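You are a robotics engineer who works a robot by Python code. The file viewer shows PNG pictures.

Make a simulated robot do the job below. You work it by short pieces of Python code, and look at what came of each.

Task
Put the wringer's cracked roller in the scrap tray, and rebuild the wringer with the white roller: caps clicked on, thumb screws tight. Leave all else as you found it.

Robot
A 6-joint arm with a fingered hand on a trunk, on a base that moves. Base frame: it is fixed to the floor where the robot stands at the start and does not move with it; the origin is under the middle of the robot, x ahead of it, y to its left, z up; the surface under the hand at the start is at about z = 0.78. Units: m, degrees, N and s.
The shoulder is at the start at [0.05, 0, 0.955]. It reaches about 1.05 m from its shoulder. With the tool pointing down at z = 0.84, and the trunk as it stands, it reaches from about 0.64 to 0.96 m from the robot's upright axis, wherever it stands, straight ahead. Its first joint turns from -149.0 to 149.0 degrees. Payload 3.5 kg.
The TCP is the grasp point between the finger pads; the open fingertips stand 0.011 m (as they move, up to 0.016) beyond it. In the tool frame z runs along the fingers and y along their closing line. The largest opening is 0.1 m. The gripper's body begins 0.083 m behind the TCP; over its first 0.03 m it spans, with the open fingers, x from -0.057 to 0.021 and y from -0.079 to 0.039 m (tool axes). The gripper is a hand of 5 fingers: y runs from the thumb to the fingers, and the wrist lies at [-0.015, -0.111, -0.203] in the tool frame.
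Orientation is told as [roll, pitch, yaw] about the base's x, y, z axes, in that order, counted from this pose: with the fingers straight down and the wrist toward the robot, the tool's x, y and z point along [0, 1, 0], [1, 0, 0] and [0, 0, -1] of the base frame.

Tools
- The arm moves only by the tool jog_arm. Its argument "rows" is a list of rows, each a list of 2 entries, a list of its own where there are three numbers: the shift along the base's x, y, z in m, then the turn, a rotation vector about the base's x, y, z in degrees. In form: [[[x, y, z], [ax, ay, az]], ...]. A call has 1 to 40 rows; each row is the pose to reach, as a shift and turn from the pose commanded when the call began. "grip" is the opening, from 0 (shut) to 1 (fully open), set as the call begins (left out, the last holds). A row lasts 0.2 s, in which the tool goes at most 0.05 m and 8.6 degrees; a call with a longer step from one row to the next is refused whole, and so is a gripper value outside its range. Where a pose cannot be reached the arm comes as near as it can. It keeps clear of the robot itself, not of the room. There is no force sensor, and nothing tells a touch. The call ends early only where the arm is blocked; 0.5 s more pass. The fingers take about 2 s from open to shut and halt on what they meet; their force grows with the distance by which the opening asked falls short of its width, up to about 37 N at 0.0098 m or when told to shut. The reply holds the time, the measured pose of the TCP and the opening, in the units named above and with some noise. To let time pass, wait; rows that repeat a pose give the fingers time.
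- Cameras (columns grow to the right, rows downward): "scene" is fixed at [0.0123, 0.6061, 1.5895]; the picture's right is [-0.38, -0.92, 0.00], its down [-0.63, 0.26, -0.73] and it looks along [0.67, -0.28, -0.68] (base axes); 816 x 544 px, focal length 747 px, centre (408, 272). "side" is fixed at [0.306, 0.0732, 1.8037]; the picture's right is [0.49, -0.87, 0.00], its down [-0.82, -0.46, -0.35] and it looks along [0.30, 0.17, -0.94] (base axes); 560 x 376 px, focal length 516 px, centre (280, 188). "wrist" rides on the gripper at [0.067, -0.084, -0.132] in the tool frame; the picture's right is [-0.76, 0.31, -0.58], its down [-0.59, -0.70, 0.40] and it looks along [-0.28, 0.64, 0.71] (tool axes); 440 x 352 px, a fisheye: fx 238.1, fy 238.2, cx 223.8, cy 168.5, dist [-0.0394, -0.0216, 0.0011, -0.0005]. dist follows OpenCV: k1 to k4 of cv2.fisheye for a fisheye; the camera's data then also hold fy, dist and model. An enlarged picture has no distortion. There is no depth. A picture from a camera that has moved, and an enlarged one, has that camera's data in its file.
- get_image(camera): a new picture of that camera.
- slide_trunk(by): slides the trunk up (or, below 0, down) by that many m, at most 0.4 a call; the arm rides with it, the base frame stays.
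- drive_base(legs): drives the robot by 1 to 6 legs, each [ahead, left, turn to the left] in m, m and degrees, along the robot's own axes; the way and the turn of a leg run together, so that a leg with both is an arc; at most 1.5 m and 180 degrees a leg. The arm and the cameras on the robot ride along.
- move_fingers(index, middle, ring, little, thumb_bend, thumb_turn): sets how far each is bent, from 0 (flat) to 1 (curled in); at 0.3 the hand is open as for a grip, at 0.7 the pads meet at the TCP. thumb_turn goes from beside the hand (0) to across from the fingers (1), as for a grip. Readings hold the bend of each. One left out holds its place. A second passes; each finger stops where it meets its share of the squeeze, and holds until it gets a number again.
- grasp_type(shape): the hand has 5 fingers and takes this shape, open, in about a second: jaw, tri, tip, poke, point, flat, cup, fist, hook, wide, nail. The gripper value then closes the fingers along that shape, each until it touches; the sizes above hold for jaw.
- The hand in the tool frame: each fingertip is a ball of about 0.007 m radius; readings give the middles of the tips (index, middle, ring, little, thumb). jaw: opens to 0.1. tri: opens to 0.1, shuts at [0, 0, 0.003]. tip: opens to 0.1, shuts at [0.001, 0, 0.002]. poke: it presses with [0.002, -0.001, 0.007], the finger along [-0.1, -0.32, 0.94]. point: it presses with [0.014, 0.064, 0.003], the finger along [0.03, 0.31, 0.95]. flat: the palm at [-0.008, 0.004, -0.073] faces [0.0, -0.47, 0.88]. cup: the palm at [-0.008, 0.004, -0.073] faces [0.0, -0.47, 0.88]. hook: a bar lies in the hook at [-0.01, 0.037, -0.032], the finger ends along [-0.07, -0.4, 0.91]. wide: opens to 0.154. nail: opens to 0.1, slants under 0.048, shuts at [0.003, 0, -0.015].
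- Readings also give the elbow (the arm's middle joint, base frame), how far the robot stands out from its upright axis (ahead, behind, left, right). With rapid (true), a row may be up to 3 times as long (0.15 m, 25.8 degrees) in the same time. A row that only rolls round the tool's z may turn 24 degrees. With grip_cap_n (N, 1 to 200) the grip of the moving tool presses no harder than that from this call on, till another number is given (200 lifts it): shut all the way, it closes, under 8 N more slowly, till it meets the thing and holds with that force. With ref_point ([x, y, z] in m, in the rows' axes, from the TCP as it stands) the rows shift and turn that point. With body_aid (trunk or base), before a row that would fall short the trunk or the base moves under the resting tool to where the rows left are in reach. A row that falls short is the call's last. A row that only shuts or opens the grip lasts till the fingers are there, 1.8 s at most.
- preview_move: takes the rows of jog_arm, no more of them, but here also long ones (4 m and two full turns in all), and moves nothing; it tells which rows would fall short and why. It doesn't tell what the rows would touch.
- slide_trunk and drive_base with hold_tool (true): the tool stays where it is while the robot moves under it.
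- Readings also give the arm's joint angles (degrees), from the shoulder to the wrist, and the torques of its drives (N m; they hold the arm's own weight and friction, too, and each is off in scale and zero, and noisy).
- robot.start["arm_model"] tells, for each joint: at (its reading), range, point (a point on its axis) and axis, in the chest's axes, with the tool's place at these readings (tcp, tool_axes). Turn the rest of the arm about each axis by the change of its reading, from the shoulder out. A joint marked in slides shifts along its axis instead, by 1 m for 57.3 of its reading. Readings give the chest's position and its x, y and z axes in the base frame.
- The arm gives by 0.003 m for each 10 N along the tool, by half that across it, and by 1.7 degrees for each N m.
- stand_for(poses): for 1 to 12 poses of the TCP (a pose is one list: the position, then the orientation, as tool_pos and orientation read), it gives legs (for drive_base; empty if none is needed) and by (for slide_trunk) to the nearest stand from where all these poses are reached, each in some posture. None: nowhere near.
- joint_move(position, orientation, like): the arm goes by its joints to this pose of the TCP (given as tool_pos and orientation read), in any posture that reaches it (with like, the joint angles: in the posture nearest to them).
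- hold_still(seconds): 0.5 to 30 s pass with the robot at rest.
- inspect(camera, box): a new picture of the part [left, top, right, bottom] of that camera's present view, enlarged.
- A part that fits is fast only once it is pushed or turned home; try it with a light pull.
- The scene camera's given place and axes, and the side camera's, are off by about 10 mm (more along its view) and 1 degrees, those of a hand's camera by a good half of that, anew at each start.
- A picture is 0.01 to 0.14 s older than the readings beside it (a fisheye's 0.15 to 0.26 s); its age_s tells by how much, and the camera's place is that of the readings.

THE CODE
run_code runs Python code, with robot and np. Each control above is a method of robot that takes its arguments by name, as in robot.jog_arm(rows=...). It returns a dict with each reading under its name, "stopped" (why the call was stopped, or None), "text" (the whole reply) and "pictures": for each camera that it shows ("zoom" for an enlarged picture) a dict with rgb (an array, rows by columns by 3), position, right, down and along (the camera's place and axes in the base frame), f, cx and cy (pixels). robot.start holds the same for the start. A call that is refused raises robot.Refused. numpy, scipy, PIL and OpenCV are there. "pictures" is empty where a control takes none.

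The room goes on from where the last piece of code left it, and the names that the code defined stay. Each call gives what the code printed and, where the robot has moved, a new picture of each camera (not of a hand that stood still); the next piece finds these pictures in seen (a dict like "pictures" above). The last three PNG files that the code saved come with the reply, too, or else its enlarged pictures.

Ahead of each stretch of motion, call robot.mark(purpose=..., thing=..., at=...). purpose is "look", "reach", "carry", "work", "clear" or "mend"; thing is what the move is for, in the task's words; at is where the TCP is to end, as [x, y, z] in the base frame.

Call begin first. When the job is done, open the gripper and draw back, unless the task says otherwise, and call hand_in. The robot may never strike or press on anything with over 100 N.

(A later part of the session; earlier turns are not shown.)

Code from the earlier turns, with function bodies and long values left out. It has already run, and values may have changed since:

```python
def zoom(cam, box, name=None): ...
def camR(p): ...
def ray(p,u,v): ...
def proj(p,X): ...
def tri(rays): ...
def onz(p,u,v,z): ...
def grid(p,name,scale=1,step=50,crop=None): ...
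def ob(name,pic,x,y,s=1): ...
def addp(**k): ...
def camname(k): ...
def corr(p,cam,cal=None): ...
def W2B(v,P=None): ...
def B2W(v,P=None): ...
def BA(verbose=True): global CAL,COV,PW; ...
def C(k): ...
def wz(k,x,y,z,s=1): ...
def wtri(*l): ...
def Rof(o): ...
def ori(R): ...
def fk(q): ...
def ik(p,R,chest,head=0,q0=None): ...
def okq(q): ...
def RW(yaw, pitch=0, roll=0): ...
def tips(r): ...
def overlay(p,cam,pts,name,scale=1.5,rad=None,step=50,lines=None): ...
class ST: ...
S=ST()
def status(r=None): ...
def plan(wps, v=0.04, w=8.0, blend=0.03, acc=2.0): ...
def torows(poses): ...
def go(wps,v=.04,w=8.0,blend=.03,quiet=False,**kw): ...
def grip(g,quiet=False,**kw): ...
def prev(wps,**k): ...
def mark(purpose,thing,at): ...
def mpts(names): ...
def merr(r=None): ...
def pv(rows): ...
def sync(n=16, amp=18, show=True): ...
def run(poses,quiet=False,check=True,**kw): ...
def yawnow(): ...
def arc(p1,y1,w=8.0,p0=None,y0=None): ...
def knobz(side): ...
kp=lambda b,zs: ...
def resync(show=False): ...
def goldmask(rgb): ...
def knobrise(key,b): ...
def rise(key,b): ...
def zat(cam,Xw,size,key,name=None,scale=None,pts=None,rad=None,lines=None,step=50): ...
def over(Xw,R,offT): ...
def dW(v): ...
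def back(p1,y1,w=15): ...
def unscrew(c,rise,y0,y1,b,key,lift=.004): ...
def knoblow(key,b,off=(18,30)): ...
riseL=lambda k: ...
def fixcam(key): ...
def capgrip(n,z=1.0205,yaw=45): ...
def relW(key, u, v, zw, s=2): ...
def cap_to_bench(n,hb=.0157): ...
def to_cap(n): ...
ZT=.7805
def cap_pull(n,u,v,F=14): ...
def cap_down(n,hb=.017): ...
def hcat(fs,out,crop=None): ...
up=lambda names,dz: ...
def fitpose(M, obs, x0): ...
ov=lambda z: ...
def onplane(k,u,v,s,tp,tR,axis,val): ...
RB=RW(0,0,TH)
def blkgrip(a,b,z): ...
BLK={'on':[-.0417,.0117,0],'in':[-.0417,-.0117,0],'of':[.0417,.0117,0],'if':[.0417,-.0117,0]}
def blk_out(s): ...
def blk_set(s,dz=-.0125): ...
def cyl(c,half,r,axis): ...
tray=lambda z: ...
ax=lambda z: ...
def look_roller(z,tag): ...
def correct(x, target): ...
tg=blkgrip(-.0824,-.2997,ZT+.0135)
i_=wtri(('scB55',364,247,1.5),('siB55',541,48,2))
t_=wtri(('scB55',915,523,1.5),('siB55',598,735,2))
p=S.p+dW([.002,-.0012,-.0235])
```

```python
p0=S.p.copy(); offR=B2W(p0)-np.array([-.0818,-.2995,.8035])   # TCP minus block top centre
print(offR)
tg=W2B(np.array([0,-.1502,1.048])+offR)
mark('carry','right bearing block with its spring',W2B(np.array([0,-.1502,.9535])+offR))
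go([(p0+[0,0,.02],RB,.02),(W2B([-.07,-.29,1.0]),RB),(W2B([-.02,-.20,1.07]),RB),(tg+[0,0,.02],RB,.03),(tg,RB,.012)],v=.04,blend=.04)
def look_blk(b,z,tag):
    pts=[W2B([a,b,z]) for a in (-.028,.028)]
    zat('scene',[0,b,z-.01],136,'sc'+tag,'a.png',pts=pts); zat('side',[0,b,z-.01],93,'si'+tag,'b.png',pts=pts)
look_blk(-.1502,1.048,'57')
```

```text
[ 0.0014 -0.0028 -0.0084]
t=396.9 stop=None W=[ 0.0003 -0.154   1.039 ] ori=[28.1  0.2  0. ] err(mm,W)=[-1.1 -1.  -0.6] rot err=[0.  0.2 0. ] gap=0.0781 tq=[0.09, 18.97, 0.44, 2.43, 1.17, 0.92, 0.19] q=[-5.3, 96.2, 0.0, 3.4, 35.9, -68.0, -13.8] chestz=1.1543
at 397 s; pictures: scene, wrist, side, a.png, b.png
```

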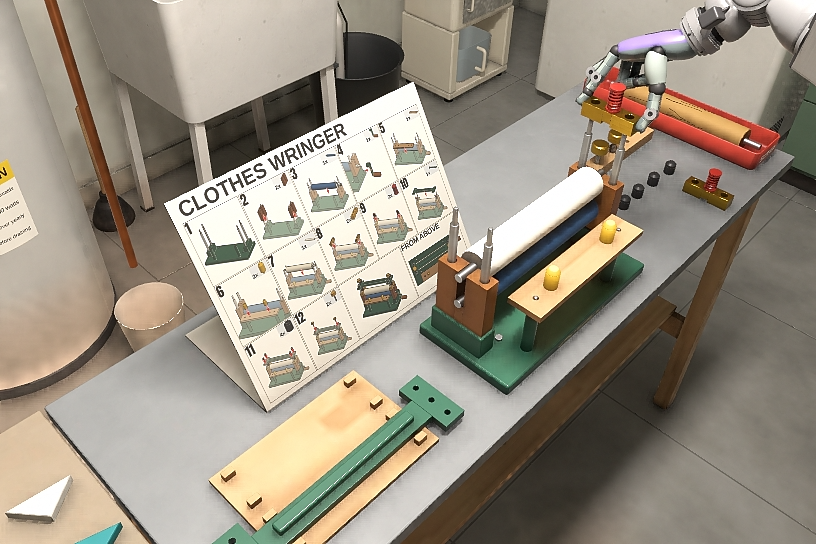

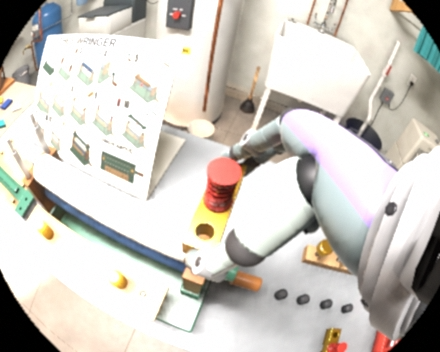

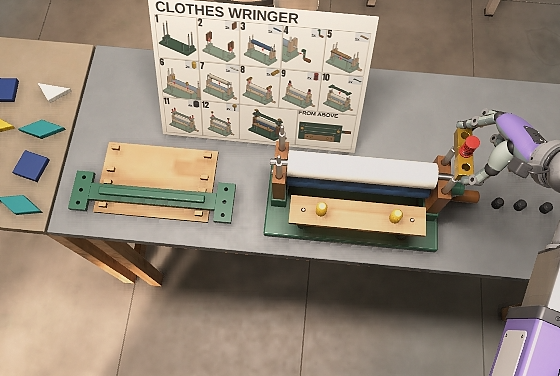

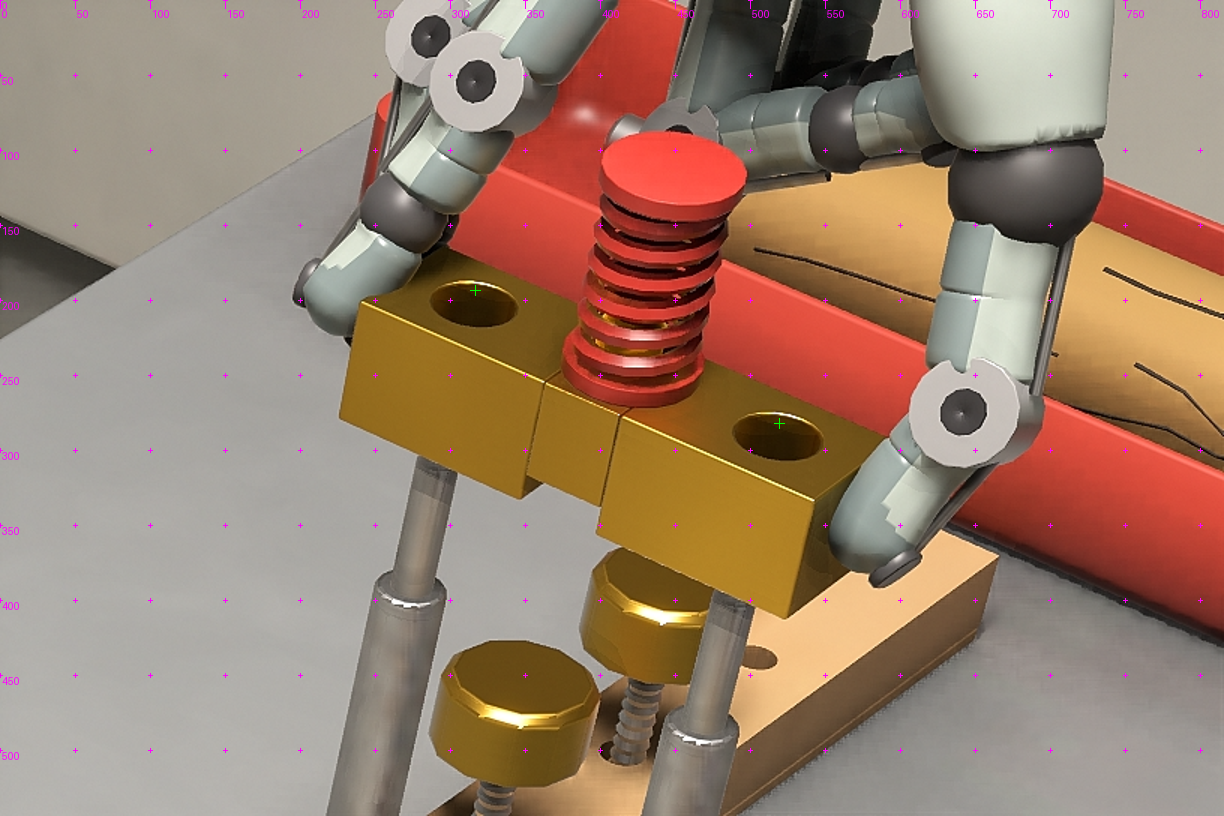

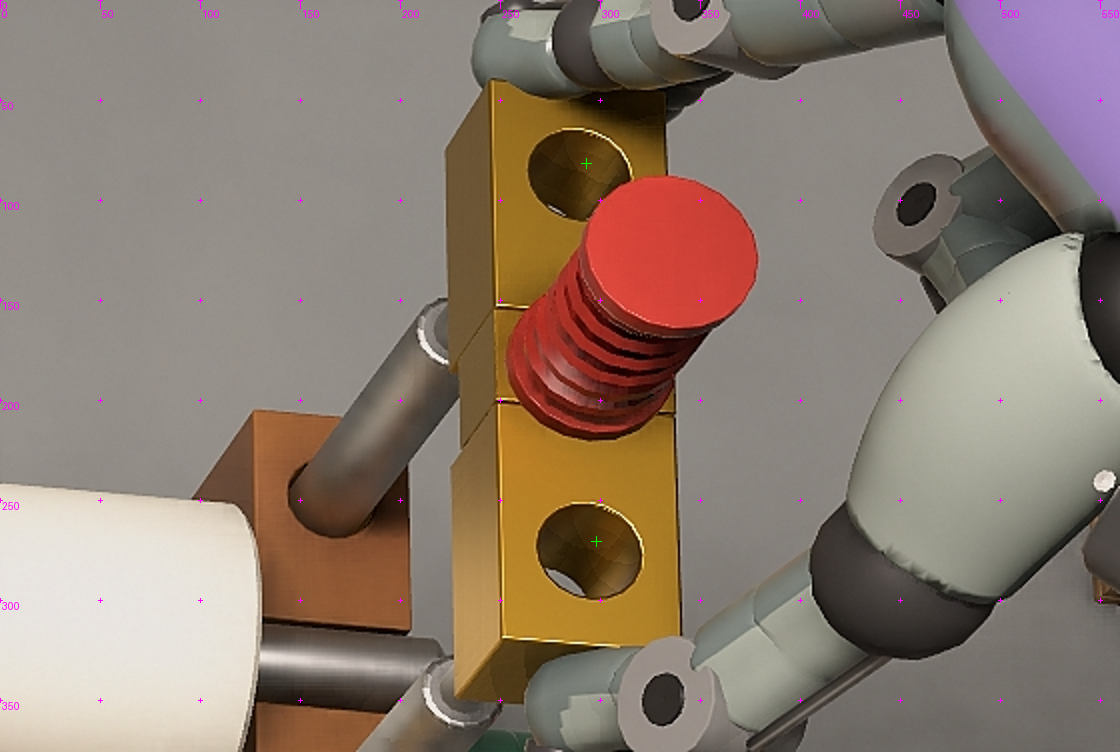

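```python
for k in ('on','in','of','if'): BLK[k+'b']=list(np.array(BLK[k])+[0,0,-.022])
x=fitpose(BLK,[('of','sc57',361,302,1.5),('on','sc57',814,500,1.5),('ofb','sc57',339,417,1.5),('onb','sc57',787,618,1.5),('hf','sc57',474,304,1.5),('hn','sc57',778,436,1.5),
('of','si57',493,80,2),('on','si57',502,637,2),('if','si57',665,93,2),('ofb','si57',445,149,2),('onb','si57',454,698,2),('hf','si57',580,174,2),('hn','si57',590,550,2)],[0,-.15,1.048])
print(wtri(('sc57',409,589,1.5),('si57',452,330,2)), wtri(('sc57',700,730,1.5),('si57',463,690,2)))
print(mpts(['pRF','pRN']) and [B2W(p) for p in mpts(['pRF','pRN'])])
```

```text
pose [-0.0005 -0.15    1.046 ] [-1.62  0.33 -0.18] rms px 0.66
(array([ 0.0281, -0.1493,  0.9928]), array([0.2, 0.2])) (array([-0.0274, -0.1505,  0.9911]), array([0.2, 0.2]))
Traceback (most recent call last):
  File "code101", line 6, in <module>
    print(mpts(['pRF','pRN']) and [B2W(p) for p in mpts(['pRF','pRN'])])
          ^^^^^^^^^^^^^^^^^^^^^^^^^^^^^^^^^^^^^^^^^^^^^^^^^^^^^^^^^^^^^
ValueError: The truth value of an array with more than one element is ambiguous. Use a.any() or a.all()
at 397 s; pictures: none, as the robot has not moved
```

```python
p,R=correct(x,[0.0002,-.1502,1.0195])
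pa,_=correct(x,[0.0002,-.1502,1.042])
go([(pa,R,.006),(p,R,.01)],blend=.002)
look_blk(-.1502,1.0195,'58')
```

```text
t=398.1 stop=None W=[ 0.0013 -0.1521  1.0127] ori=[29.5 -0.1 -0.1] err(mm,W)=[-0.8  0.9 -0.4] rot err=[-0.2  0.2 -0.2] gap=0.0782 tq=[-0.14, 19.05, -0.26, 0.19, 1.12, 0.72, 0.15] q=[-5.0, 93.1, 0.0, 3.3, 38.2, -65.8, -15.9] chestz=1.1543
at 398 s; pictures: scene, wrist, side, a.png, b.png
```

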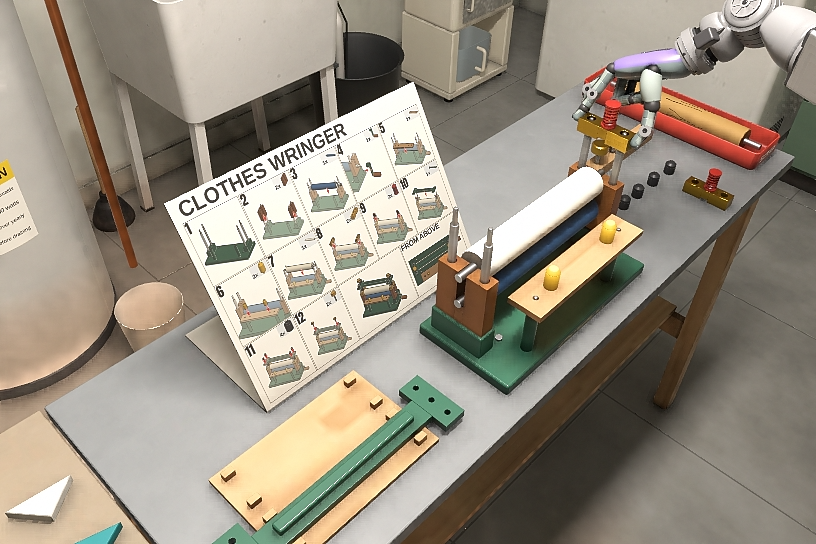

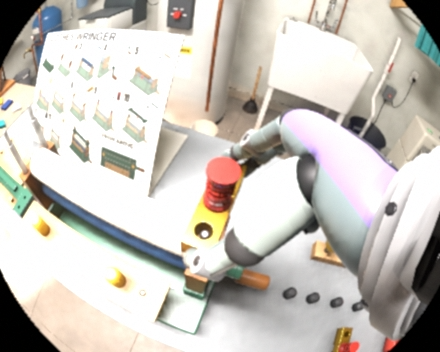

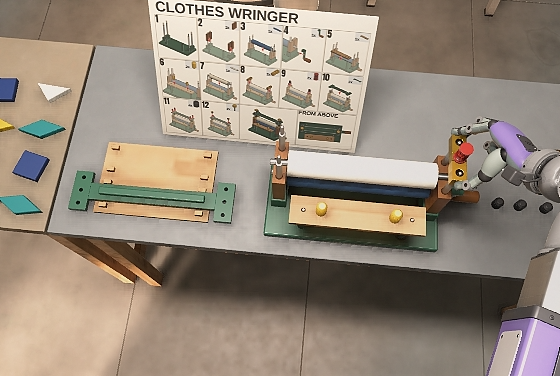

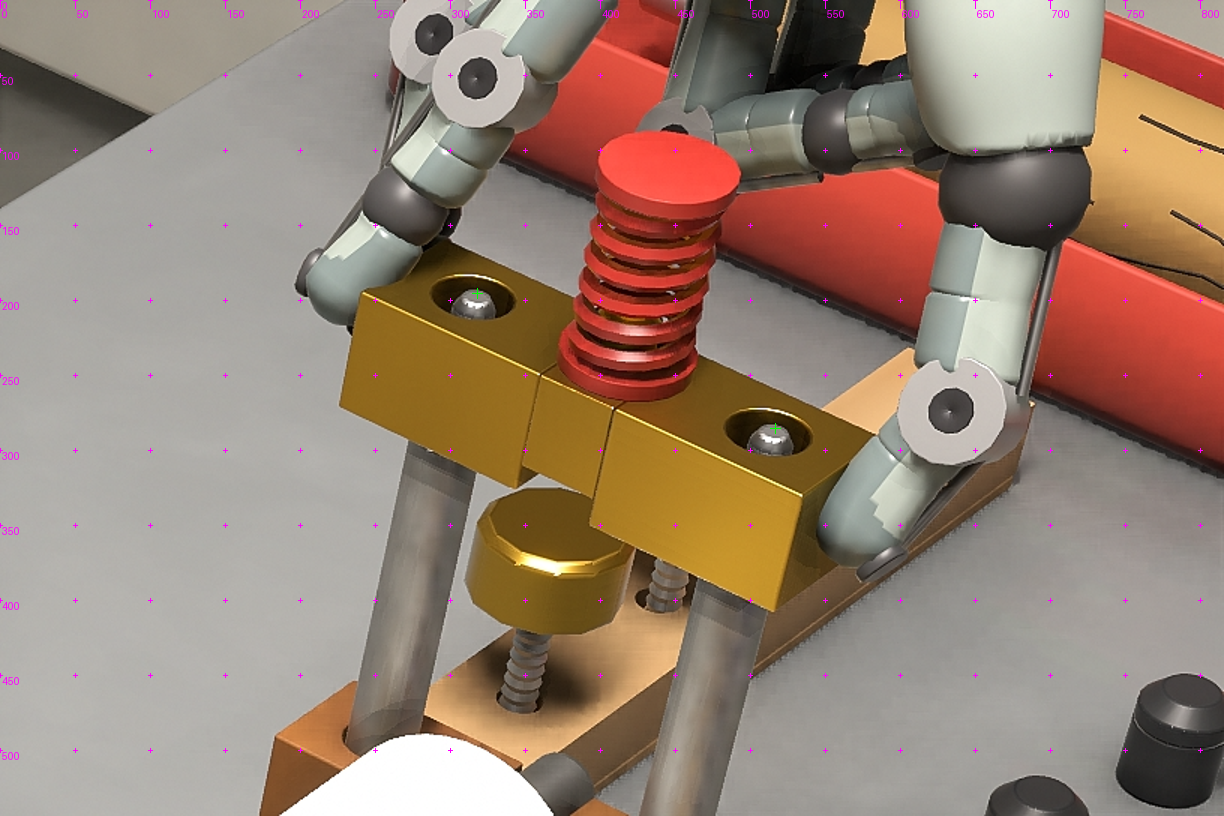

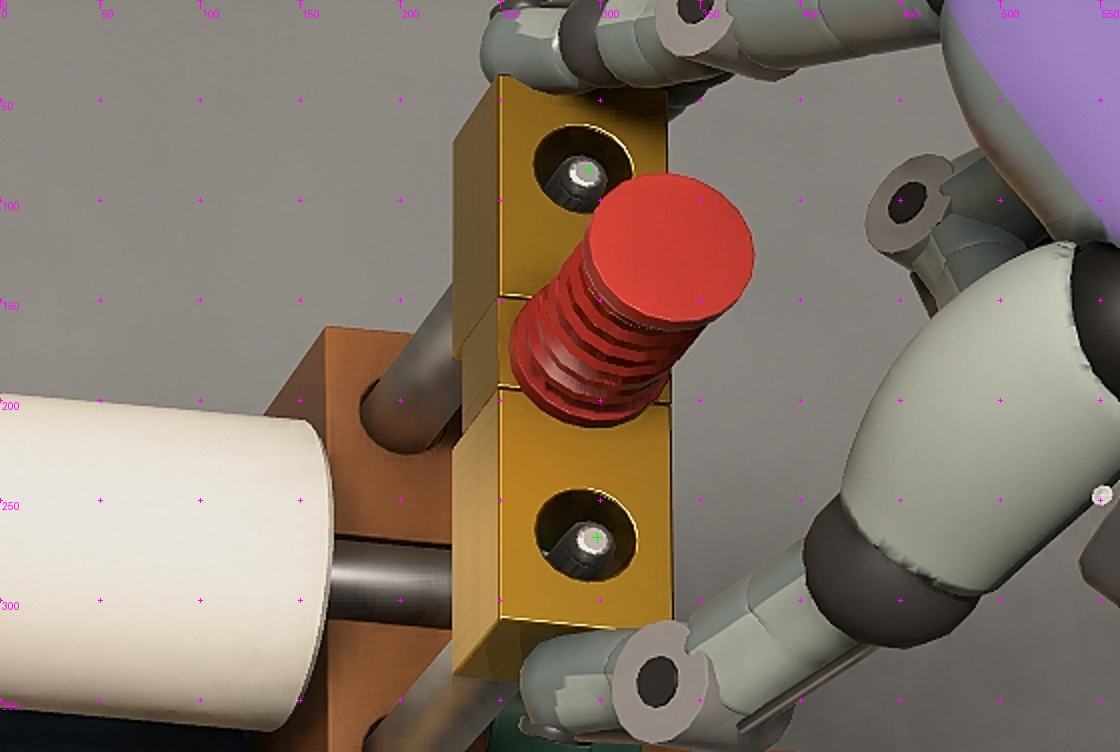

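```python
x=np.array([0.0003,-.1491,1.0192,0,0,-1.0])
pa,R=correct(x,[0,-.1502,1.0172]); pb,_=correct(x,[0,-.1502,1.008]); pc,_=correct(x,[0,-.1502,.965]); pd,_=correct(x,[0,-.1502,.9545])
go([(pa,R,.002),(pb,R,.005),(pc,R,.015),(pd,R,.006)],blend=.001)
look_blk(-.1502,.9535,'59')
```

```text
t=400.1 stop=None W=[ 0.001  -0.1537  0.9505] ori=[29.5  0.   1. ] err(mm,W)=[-1.   0.4  2.1] rot err=[-0.2  0.3 -0.1] gap=0.0782 tq=[0.23, 18.42, -0.45, -1.72, 0.82, 0.88, 0.1] q=[-4.7, 86.4, 0.0, 3.5, 40.7, -61.5, -21.6] chestz=1.153
at 400 s; pictures: scene, wrist, side, a.png, b.png
```

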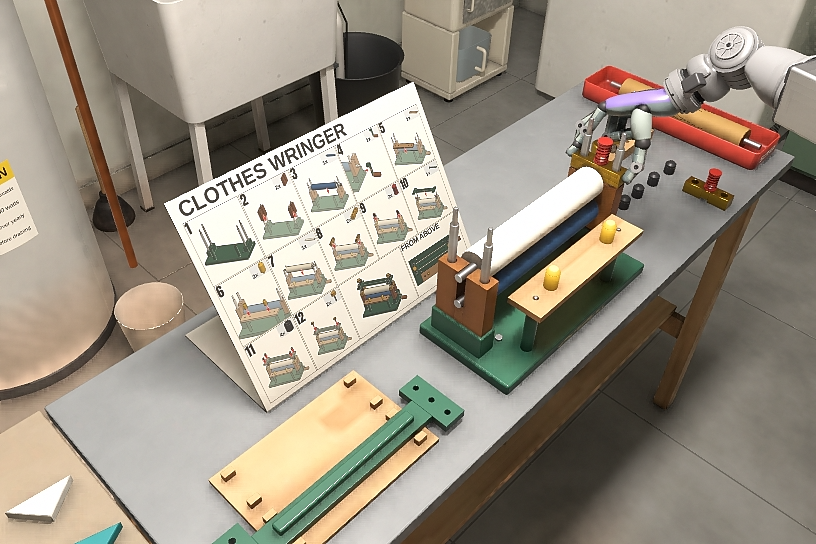

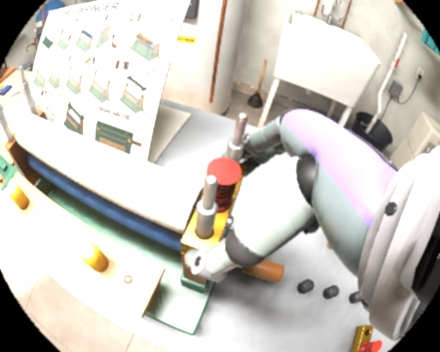

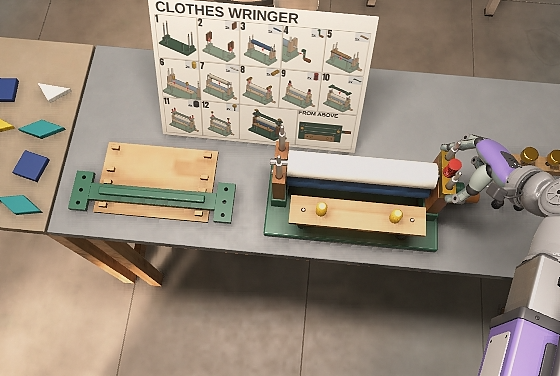

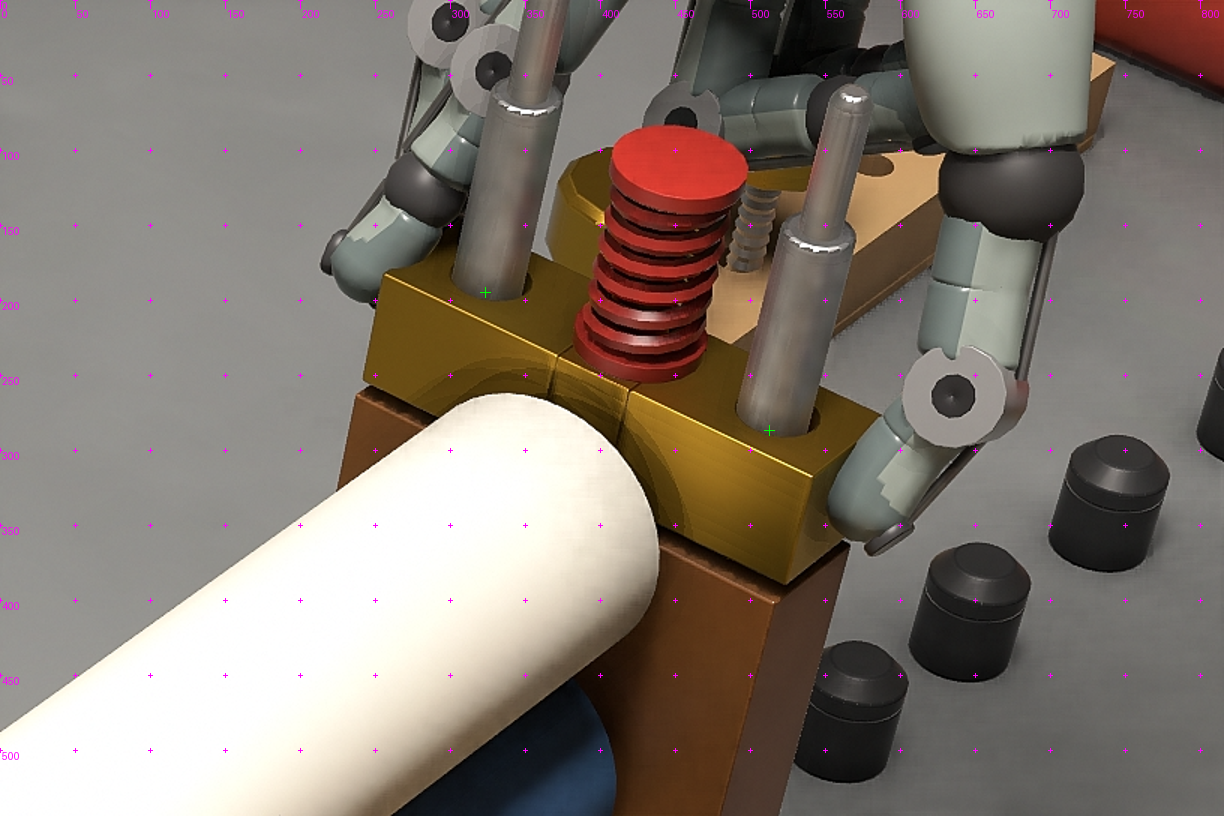

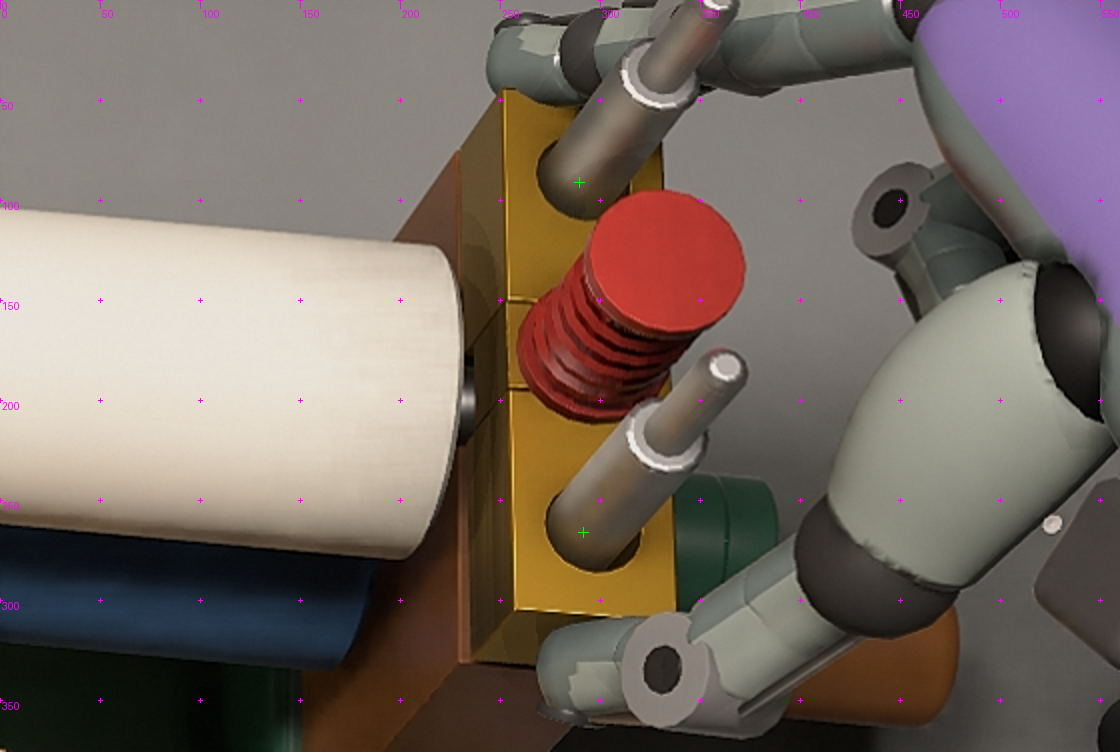

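```python
go([(S.p+[0,0,-.0028],S.R,.003)])
mark('clear','right bearing block',S.p+[0,0,.11])
grip(1.0); resync(True)
p0=S.p.copy()
tg=W2B([-.0793,-.4337,.7951])
mark('reach','left bearing block with its spring',tg)
go([(p0+[0,0,.10],RB,.035),(W2B([-.03,-.23,1.065]),RB),(W2B([-.0793,-.425,.97]),RB),(tg+[0,0,.07],RB),(tg+[0,0,.022],RB,.02)],v=.045,blend=.03)
print(np.round([B2W(t) for t in tips(S.r)],4))
zat('scene',[0,-.15,.96],136,'scR60','b.png',pts=[W2B([a,-.1502,.9535]) for a in (-.028,.028)])
zat('scene',[-.081,-.431,.81],136,'scB60','a.png',pts=list(tips(S.r)))
zat('wrist',[-.081,-.431,.81],130,'wB60','c.png',pts=list(tips(S.r)))
```

```text
t=400.8 stop=None W=[ 0.002  -0.153   0.9475] ori=[29.5 -0.2  1. ] err(mm,W)=[0.1 1.  1.9] rot err=[-0.2  0.1 -0.1] gap=0.0782 tq=[1.07, 17.27, 0.27, -2.14, 0.48, 0.6, -0.02] q=[-4.7, 86.1, 0.0, 3.5, 40.8, -61.1, -21.9] chestz=1.153
t=402.5 stop=None W=[ 0.0009 -0.1536  0.9453] ori=[29.5 -0.1  1. ] err(mm,W)=[-1.   0.5 -0.3] rot err=[-0.2  0.2 -0.1] gap=0.0998 tq=[0.21, 16.87, 0.41, -2.48, 0.75, 0.56, 0.15] q=[-4.7, 86.0, 0.0, 3.5, 40.8, -61.2, -21.9] chestz=1.153
resync [ 0.1 -0.  -0.2] [-0.2  0.2 -0.1]
t=406.8 stop=None W=[-0.0787 -0.4336  0.8201] ori=[28.2  0.1  0.4] err(mm,W)=[0.6 0.1 3. ] rot err=[0.1 0.2 0.4] gap=0.0998 tq=[-0.45, 18.8, 0.75, -6.7, 0.81, 0.07, -0.03] q=[22.7, 75.5, 0.0, 9.2, 47.1, -71.7, -50.8] chestz=1.1541
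[[-0.0233 -0.4254  0.8245]
 [-0.0216 -0.4388  0.8123]
 [-0.0958 -0.4735  0.8456]
 [-0.0942 -0.486   0.8476]
 [-0.1366 -0.4327  0.8179]]
at 407 s; pictures: scene, wrist, side, b.png, a.png, c.png
```

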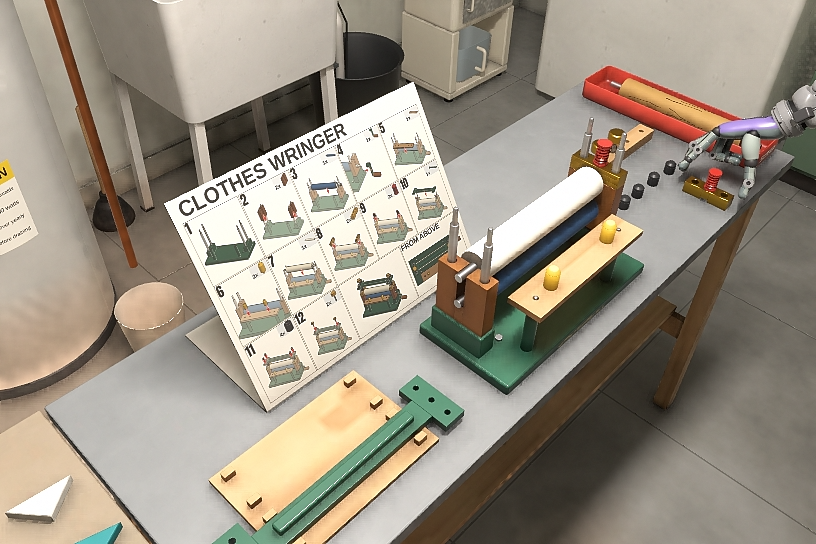

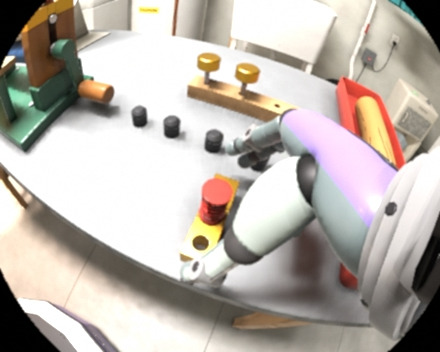

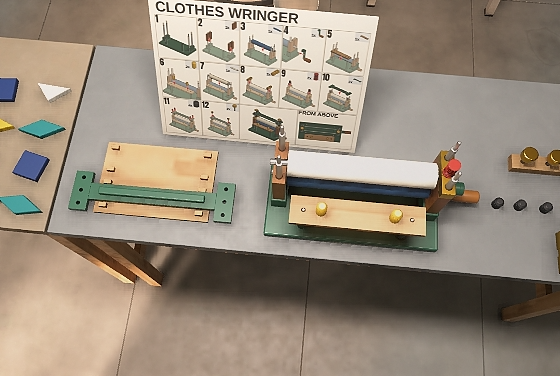

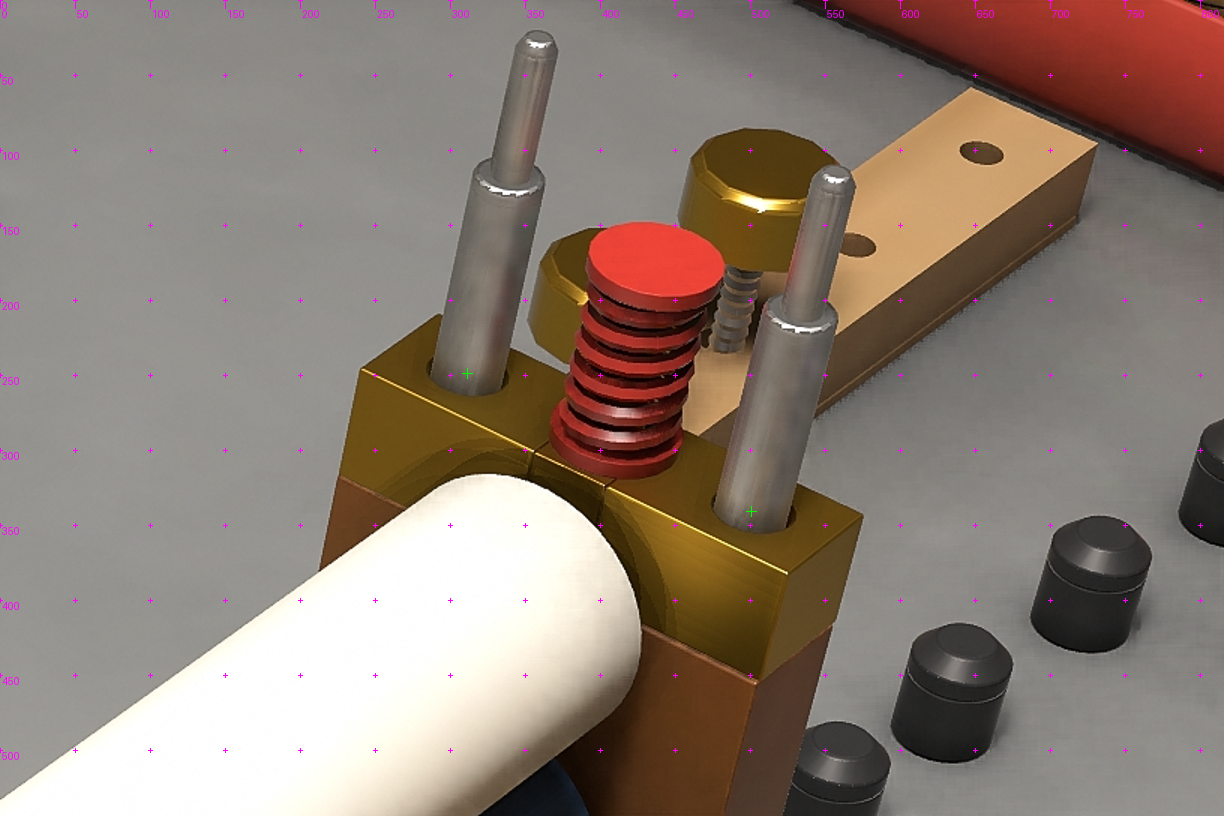

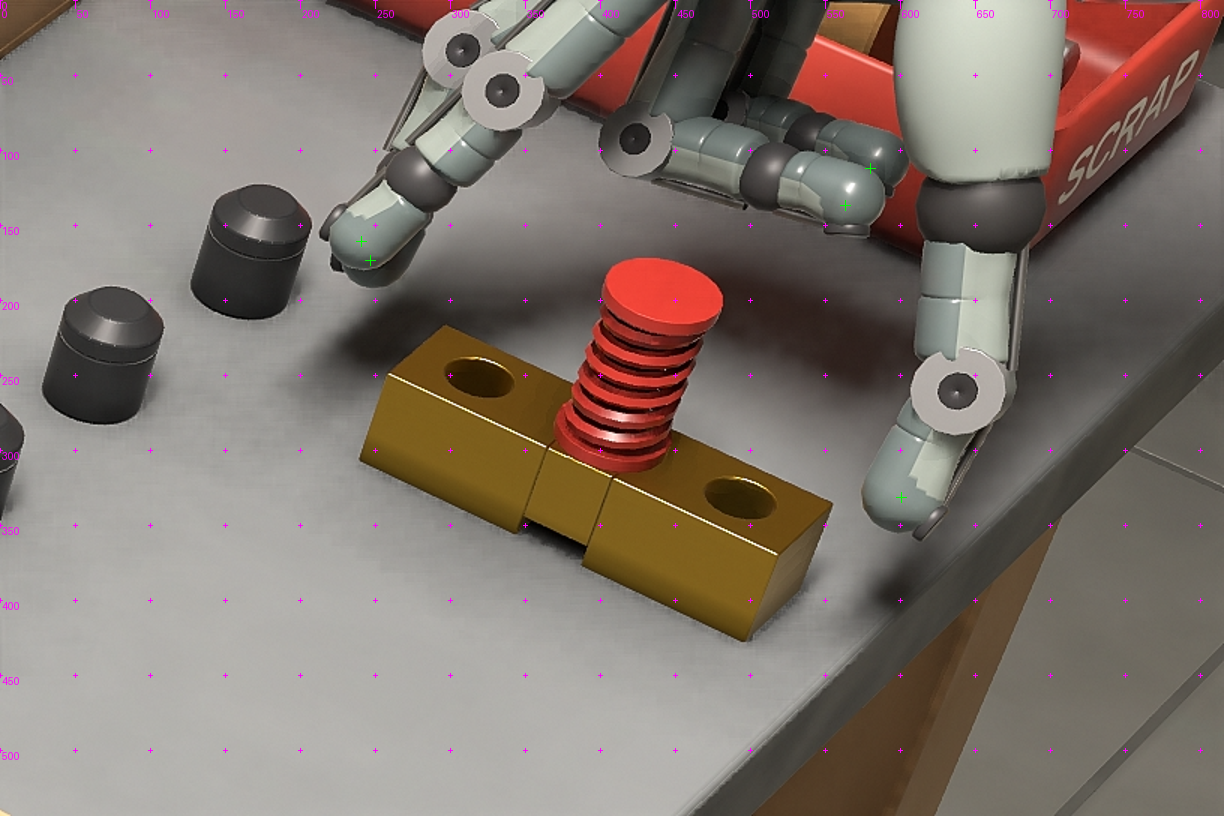

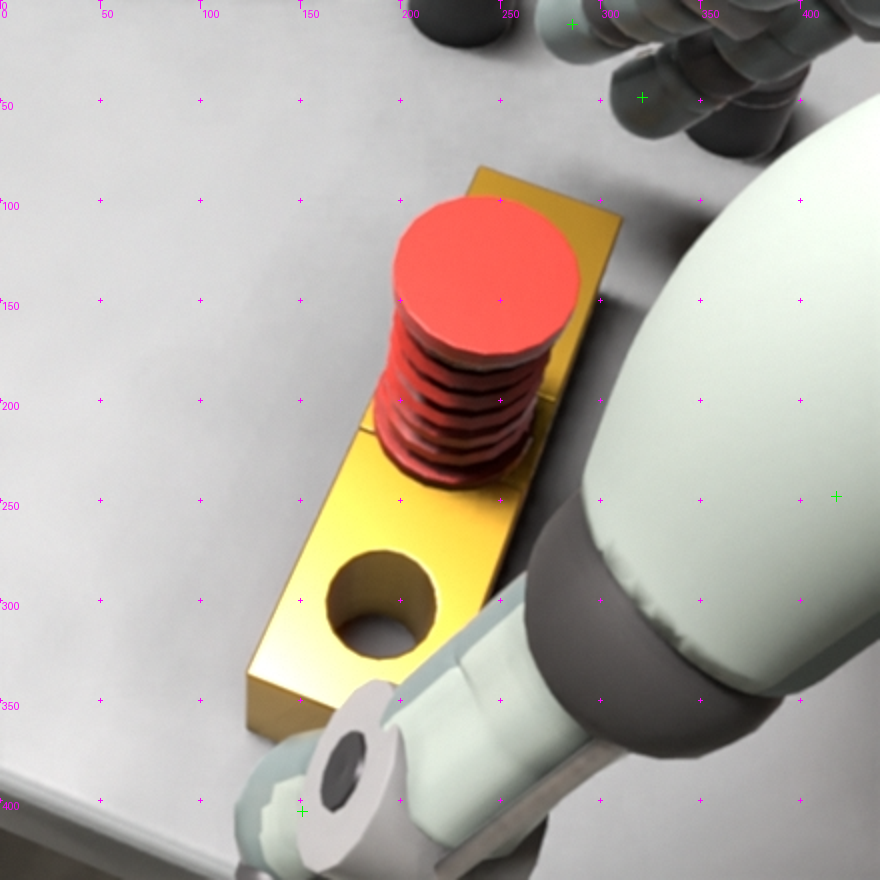

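```python
for n,(u,v) in dict(of=(481,166),if_=(622,217),on=(247,672),hn=(381,604)).items(): print(n,wz('wB60',u,v,.8033,2), relW('wB60',u/2,v/2,.8033))
for z in (.818,.820,.822): print(z,'th',wz('scB60',901,492,z,1.5),'idx',wz('scB60',364,238,z+.0055,1.5))
print(wtri(('scB60',741,498,1.5),('wB60',381,604,2)))
```

```text
of [-0.0382 -0.4188  0.8033] [ 0.0395  0.0554 -0.0165]
if_ [-0.0382 -0.4421  0.8033] [ 0.0395  0.0434 -0.0165]
on [-0.1215 -0.4191  0.8033] [-0.0083  0.0498 -0.0165]
hn [-0.108  -0.4307  0.8033] [ 0.0002  0.0441 -0.0165]
0.818 th [-0.1358 -0.4341  0.818 ] idx [-0.0226 -0.4283  0.8235]
0.82 th [-0.1366 -0.4311  0.82  ] idx [-0.0237 -0.4253  0.8255]
0.822 th [-0.1373 -0.4281  0.822 ] idx [-0.0248 -0.4223  0.8275]
(array([-0.1086, -0.4308,  0.8039]), array([0.4, 0.4]))
at 407 s; pictures: none, as the robot has not moved
```

```python
p=S.p+dW([-.0013,0.0002,-.0225])
go([(p,RB,.012)])
run([(p,RB)]*5,grip=.6,grip_cap_n=20)
print(np.round([B2W(t) for t in tips(S.r)],4))
zat('scene',[-.081,-.431,.81],136,'scB61','a.png')
```

```text
t=407.8 stop=None W=[-0.0795 -0.4334  0.797 ] ori=[28.2  0.1  0.3] err(mm,W)=[1.1 0.1 2.4] rot err=[0.1 0.2 0.3] gap=0.0998 tq=[-0.86, 18.78, 0.16, -8.59, 0.77, 0.06, 0.14] q=[22.8, 73.5, 0.0, 9.6, 47.6, -70.5, -52.3] chestz=1.1541
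t=410.0 stop=None W=[-0.0796 -0.4335  0.7974] ori=[28.2  0.1  0.3] err(mm,W)=[ 1.  -0.   2.8] rot err=[0.1 0.2 0.3] gap=0.0797 tq=[-0.97, 18.06, -0.18, -7.61, 0.78, 0.04, 0.06] q=[22.8, 73.6, 0.0, 9.6, 47.6, -70.5, -52.3] chestz=1.1541
[[-0.0336 -0.4233  0.7981]
 [-0.0342 -0.4392  0.7895]
 [-0.0996 -0.48    0.8338]
 [-0.096  -0.4912  0.8368]
 [-0.1278 -0.4321  0.7948]]
at 410 s; pictures: scene, wrist, side, a.png
```

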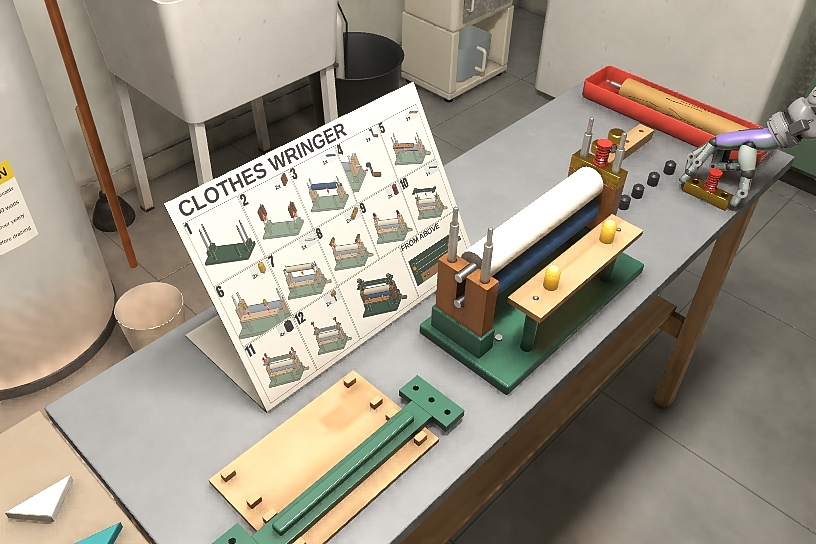

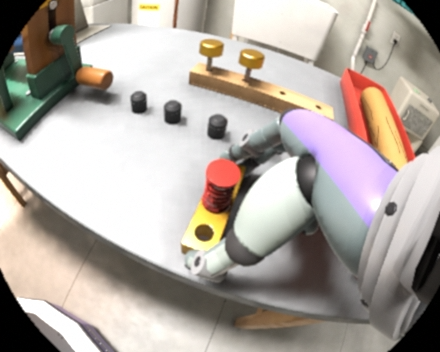

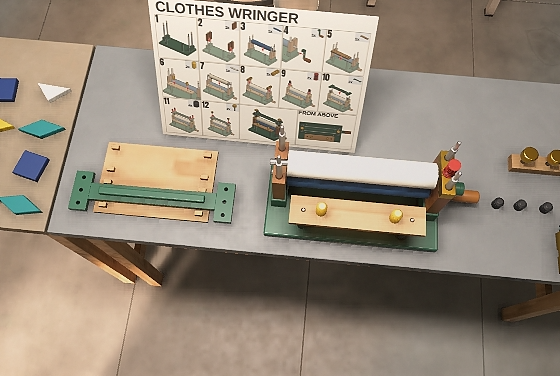

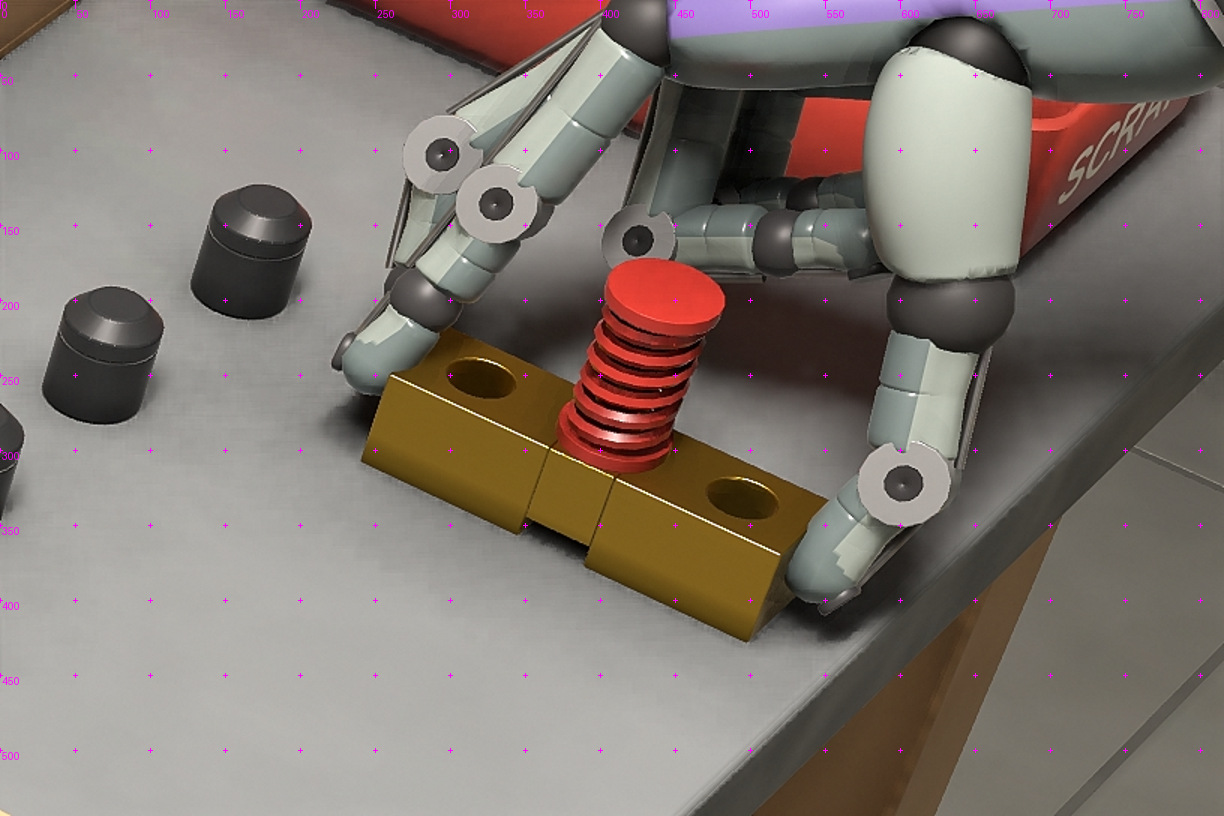

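```python
p0=S.p.copy(); RB2=RW(0.3,0,29.3)
tg=W2B([.0015,.1502-.003,1.0405])
mark('carry','left bearing block with its spring',tg-[0,0,.094])
go([(p0+[0,0,.02],RB,.02),(W2B([-.08,-.40,1.0]),RB),(W2B([-.06,-.24,1.075]),RB),(W2B([-.005,.10,1.07]),RB2),(tg+[0,0,.02],RB2,.03),(tg,RB2,.012)],v=.044,blend=.05)
look_blk(.1502,1.048,'62')
```

```text
t=415.5 stop=None W=[0.0008 0.1474 1.0412] ori=[29.3  0.2  0.1] err(mm,W)=[-0.7  0.2  0.7] rot err=[-0.1  0.2 -0.2] gap=0.0794 tq=[-0.15, 19.78, -0.33, 2.36, 0.53, 1.31, 0.2] q=[-37.6, 96.3, 0.0, 2.8, 17.0, -53.4, 19.2] chestz=1.1532
at 416 s; pictures: scene, wrist, side, a.png, b.png
```

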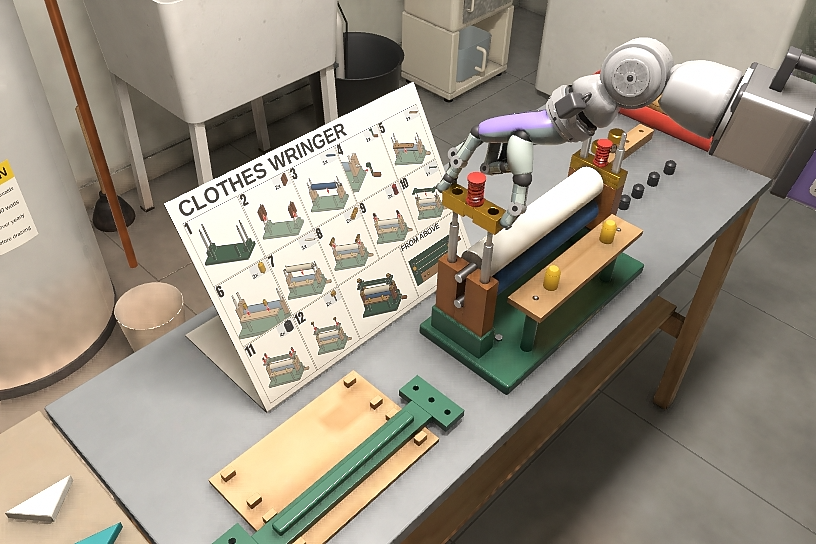

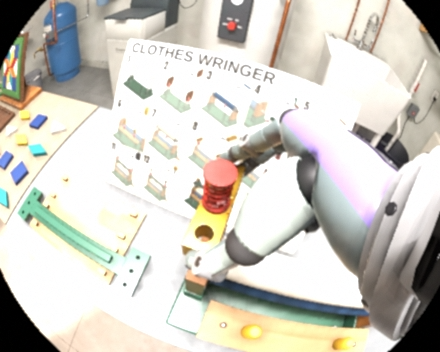

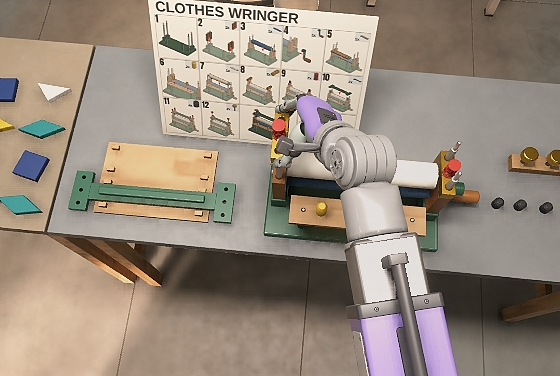

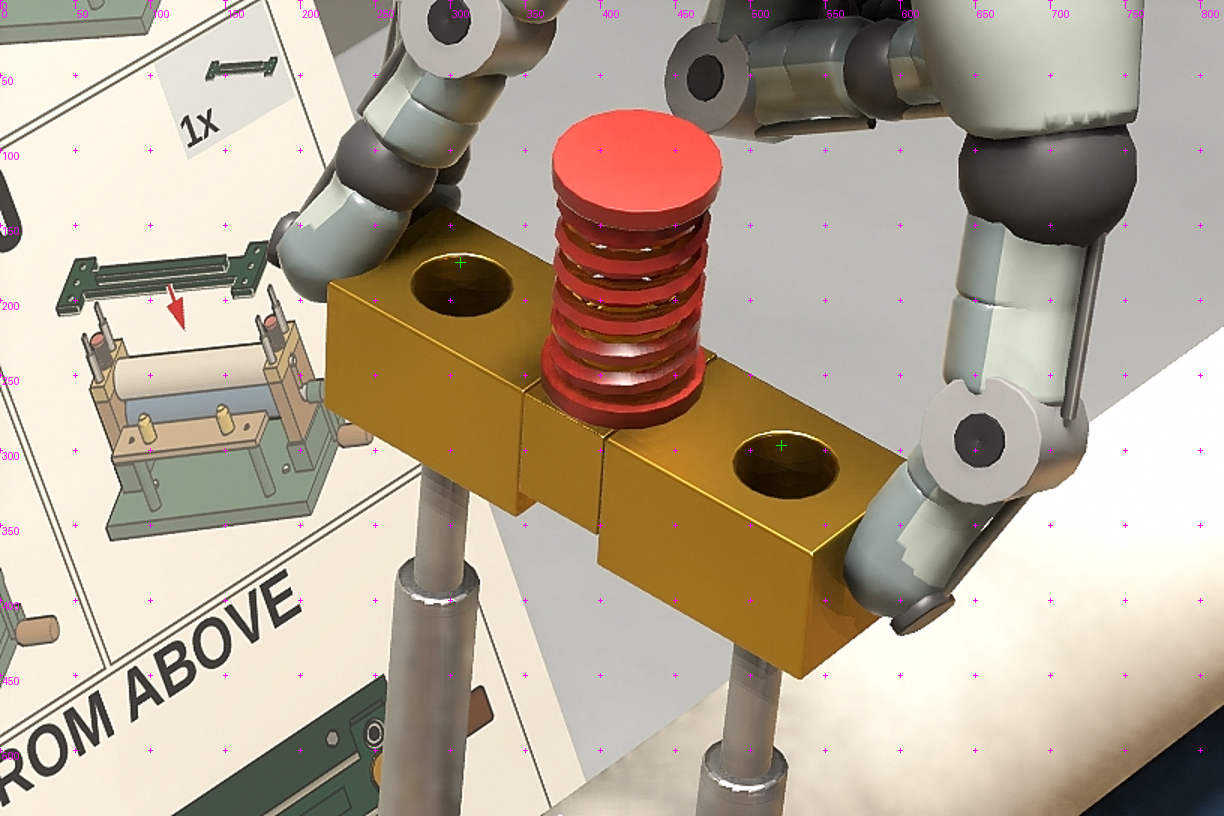

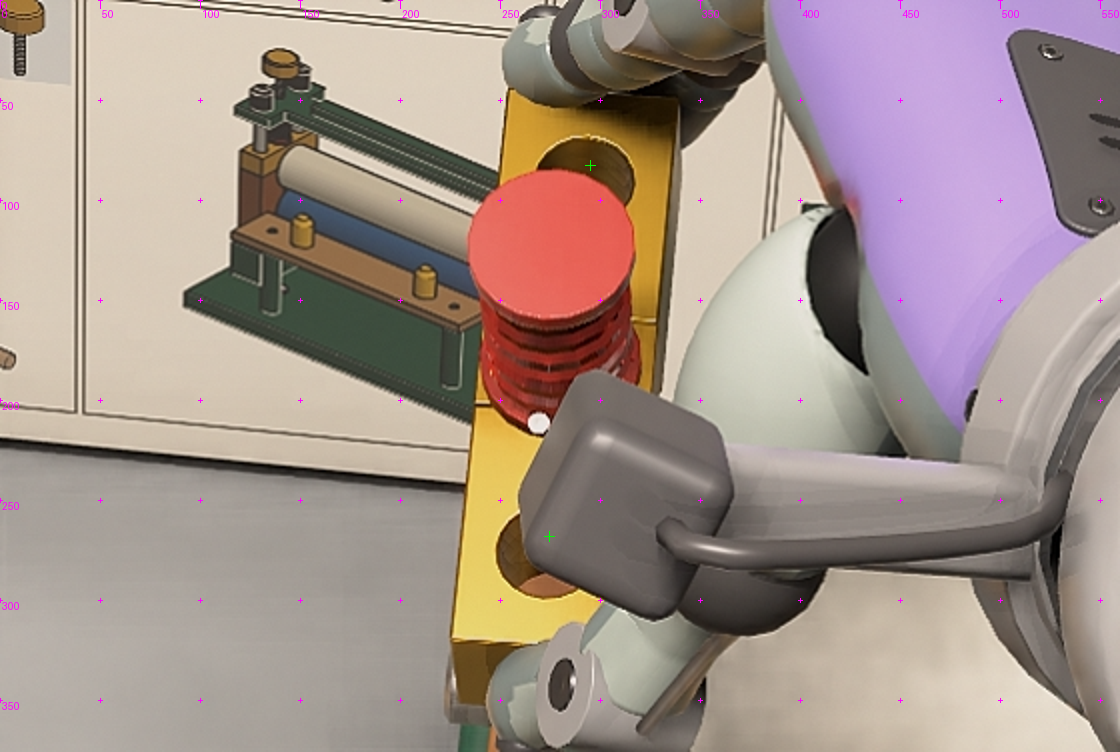

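```python
x=fitpose(BLK,[('of','sc62',330,283,1.5),('on','sc62',812,553,1.5),('ofb','sc62',325,405,1.5),('onb','sc62',803,679,1.5),('hf','sc62',461,285,1.5),('hn','sc62',786,465,1.5),('if','sc62',444,207,1.5),
('of','si62',511,88,2),('on','si62',452,640,2),('if','si62',678,99,2),('onb','si62',458,704,2),('hf','si62',585,181,2),('hn','si62',547,552,2)],[0,.15,1.048])
```

```text
pose [-0.0012  0.1506  1.0454] [-1.92  0.41  0.56] rms px 0.85
at 416 s; pictures: none, as the robot has not moved
```

```python
p,R=correct(x,[0.0,.1502,1.0195])
pa,_=correct(x,[0.0,.1502,1.042])
go([(pa,R,.005),(p,R,.01)],blend=.002)
look_blk(.1502,1.0195,'63')
```

```text
t=416.8 stop=None W=[0.0031 0.1461 1.0138] ori=[31.3 -0.4 -0.3] err(mm,W)=[ 0.4 -0.9 -0.7] rot err=[0.1 0.  0. ] gap=0.0795 tq=[-0.2, 19.54, 0.05, 1.63, 0.48, 1.3, 0.24] q=[-37.1, 92.9, 0.0, 2.6, 19.9, -49.0, 17.5] chestz=1.1532
at 417 s; pictures: scene, wrist, side, a.png, b.png
```

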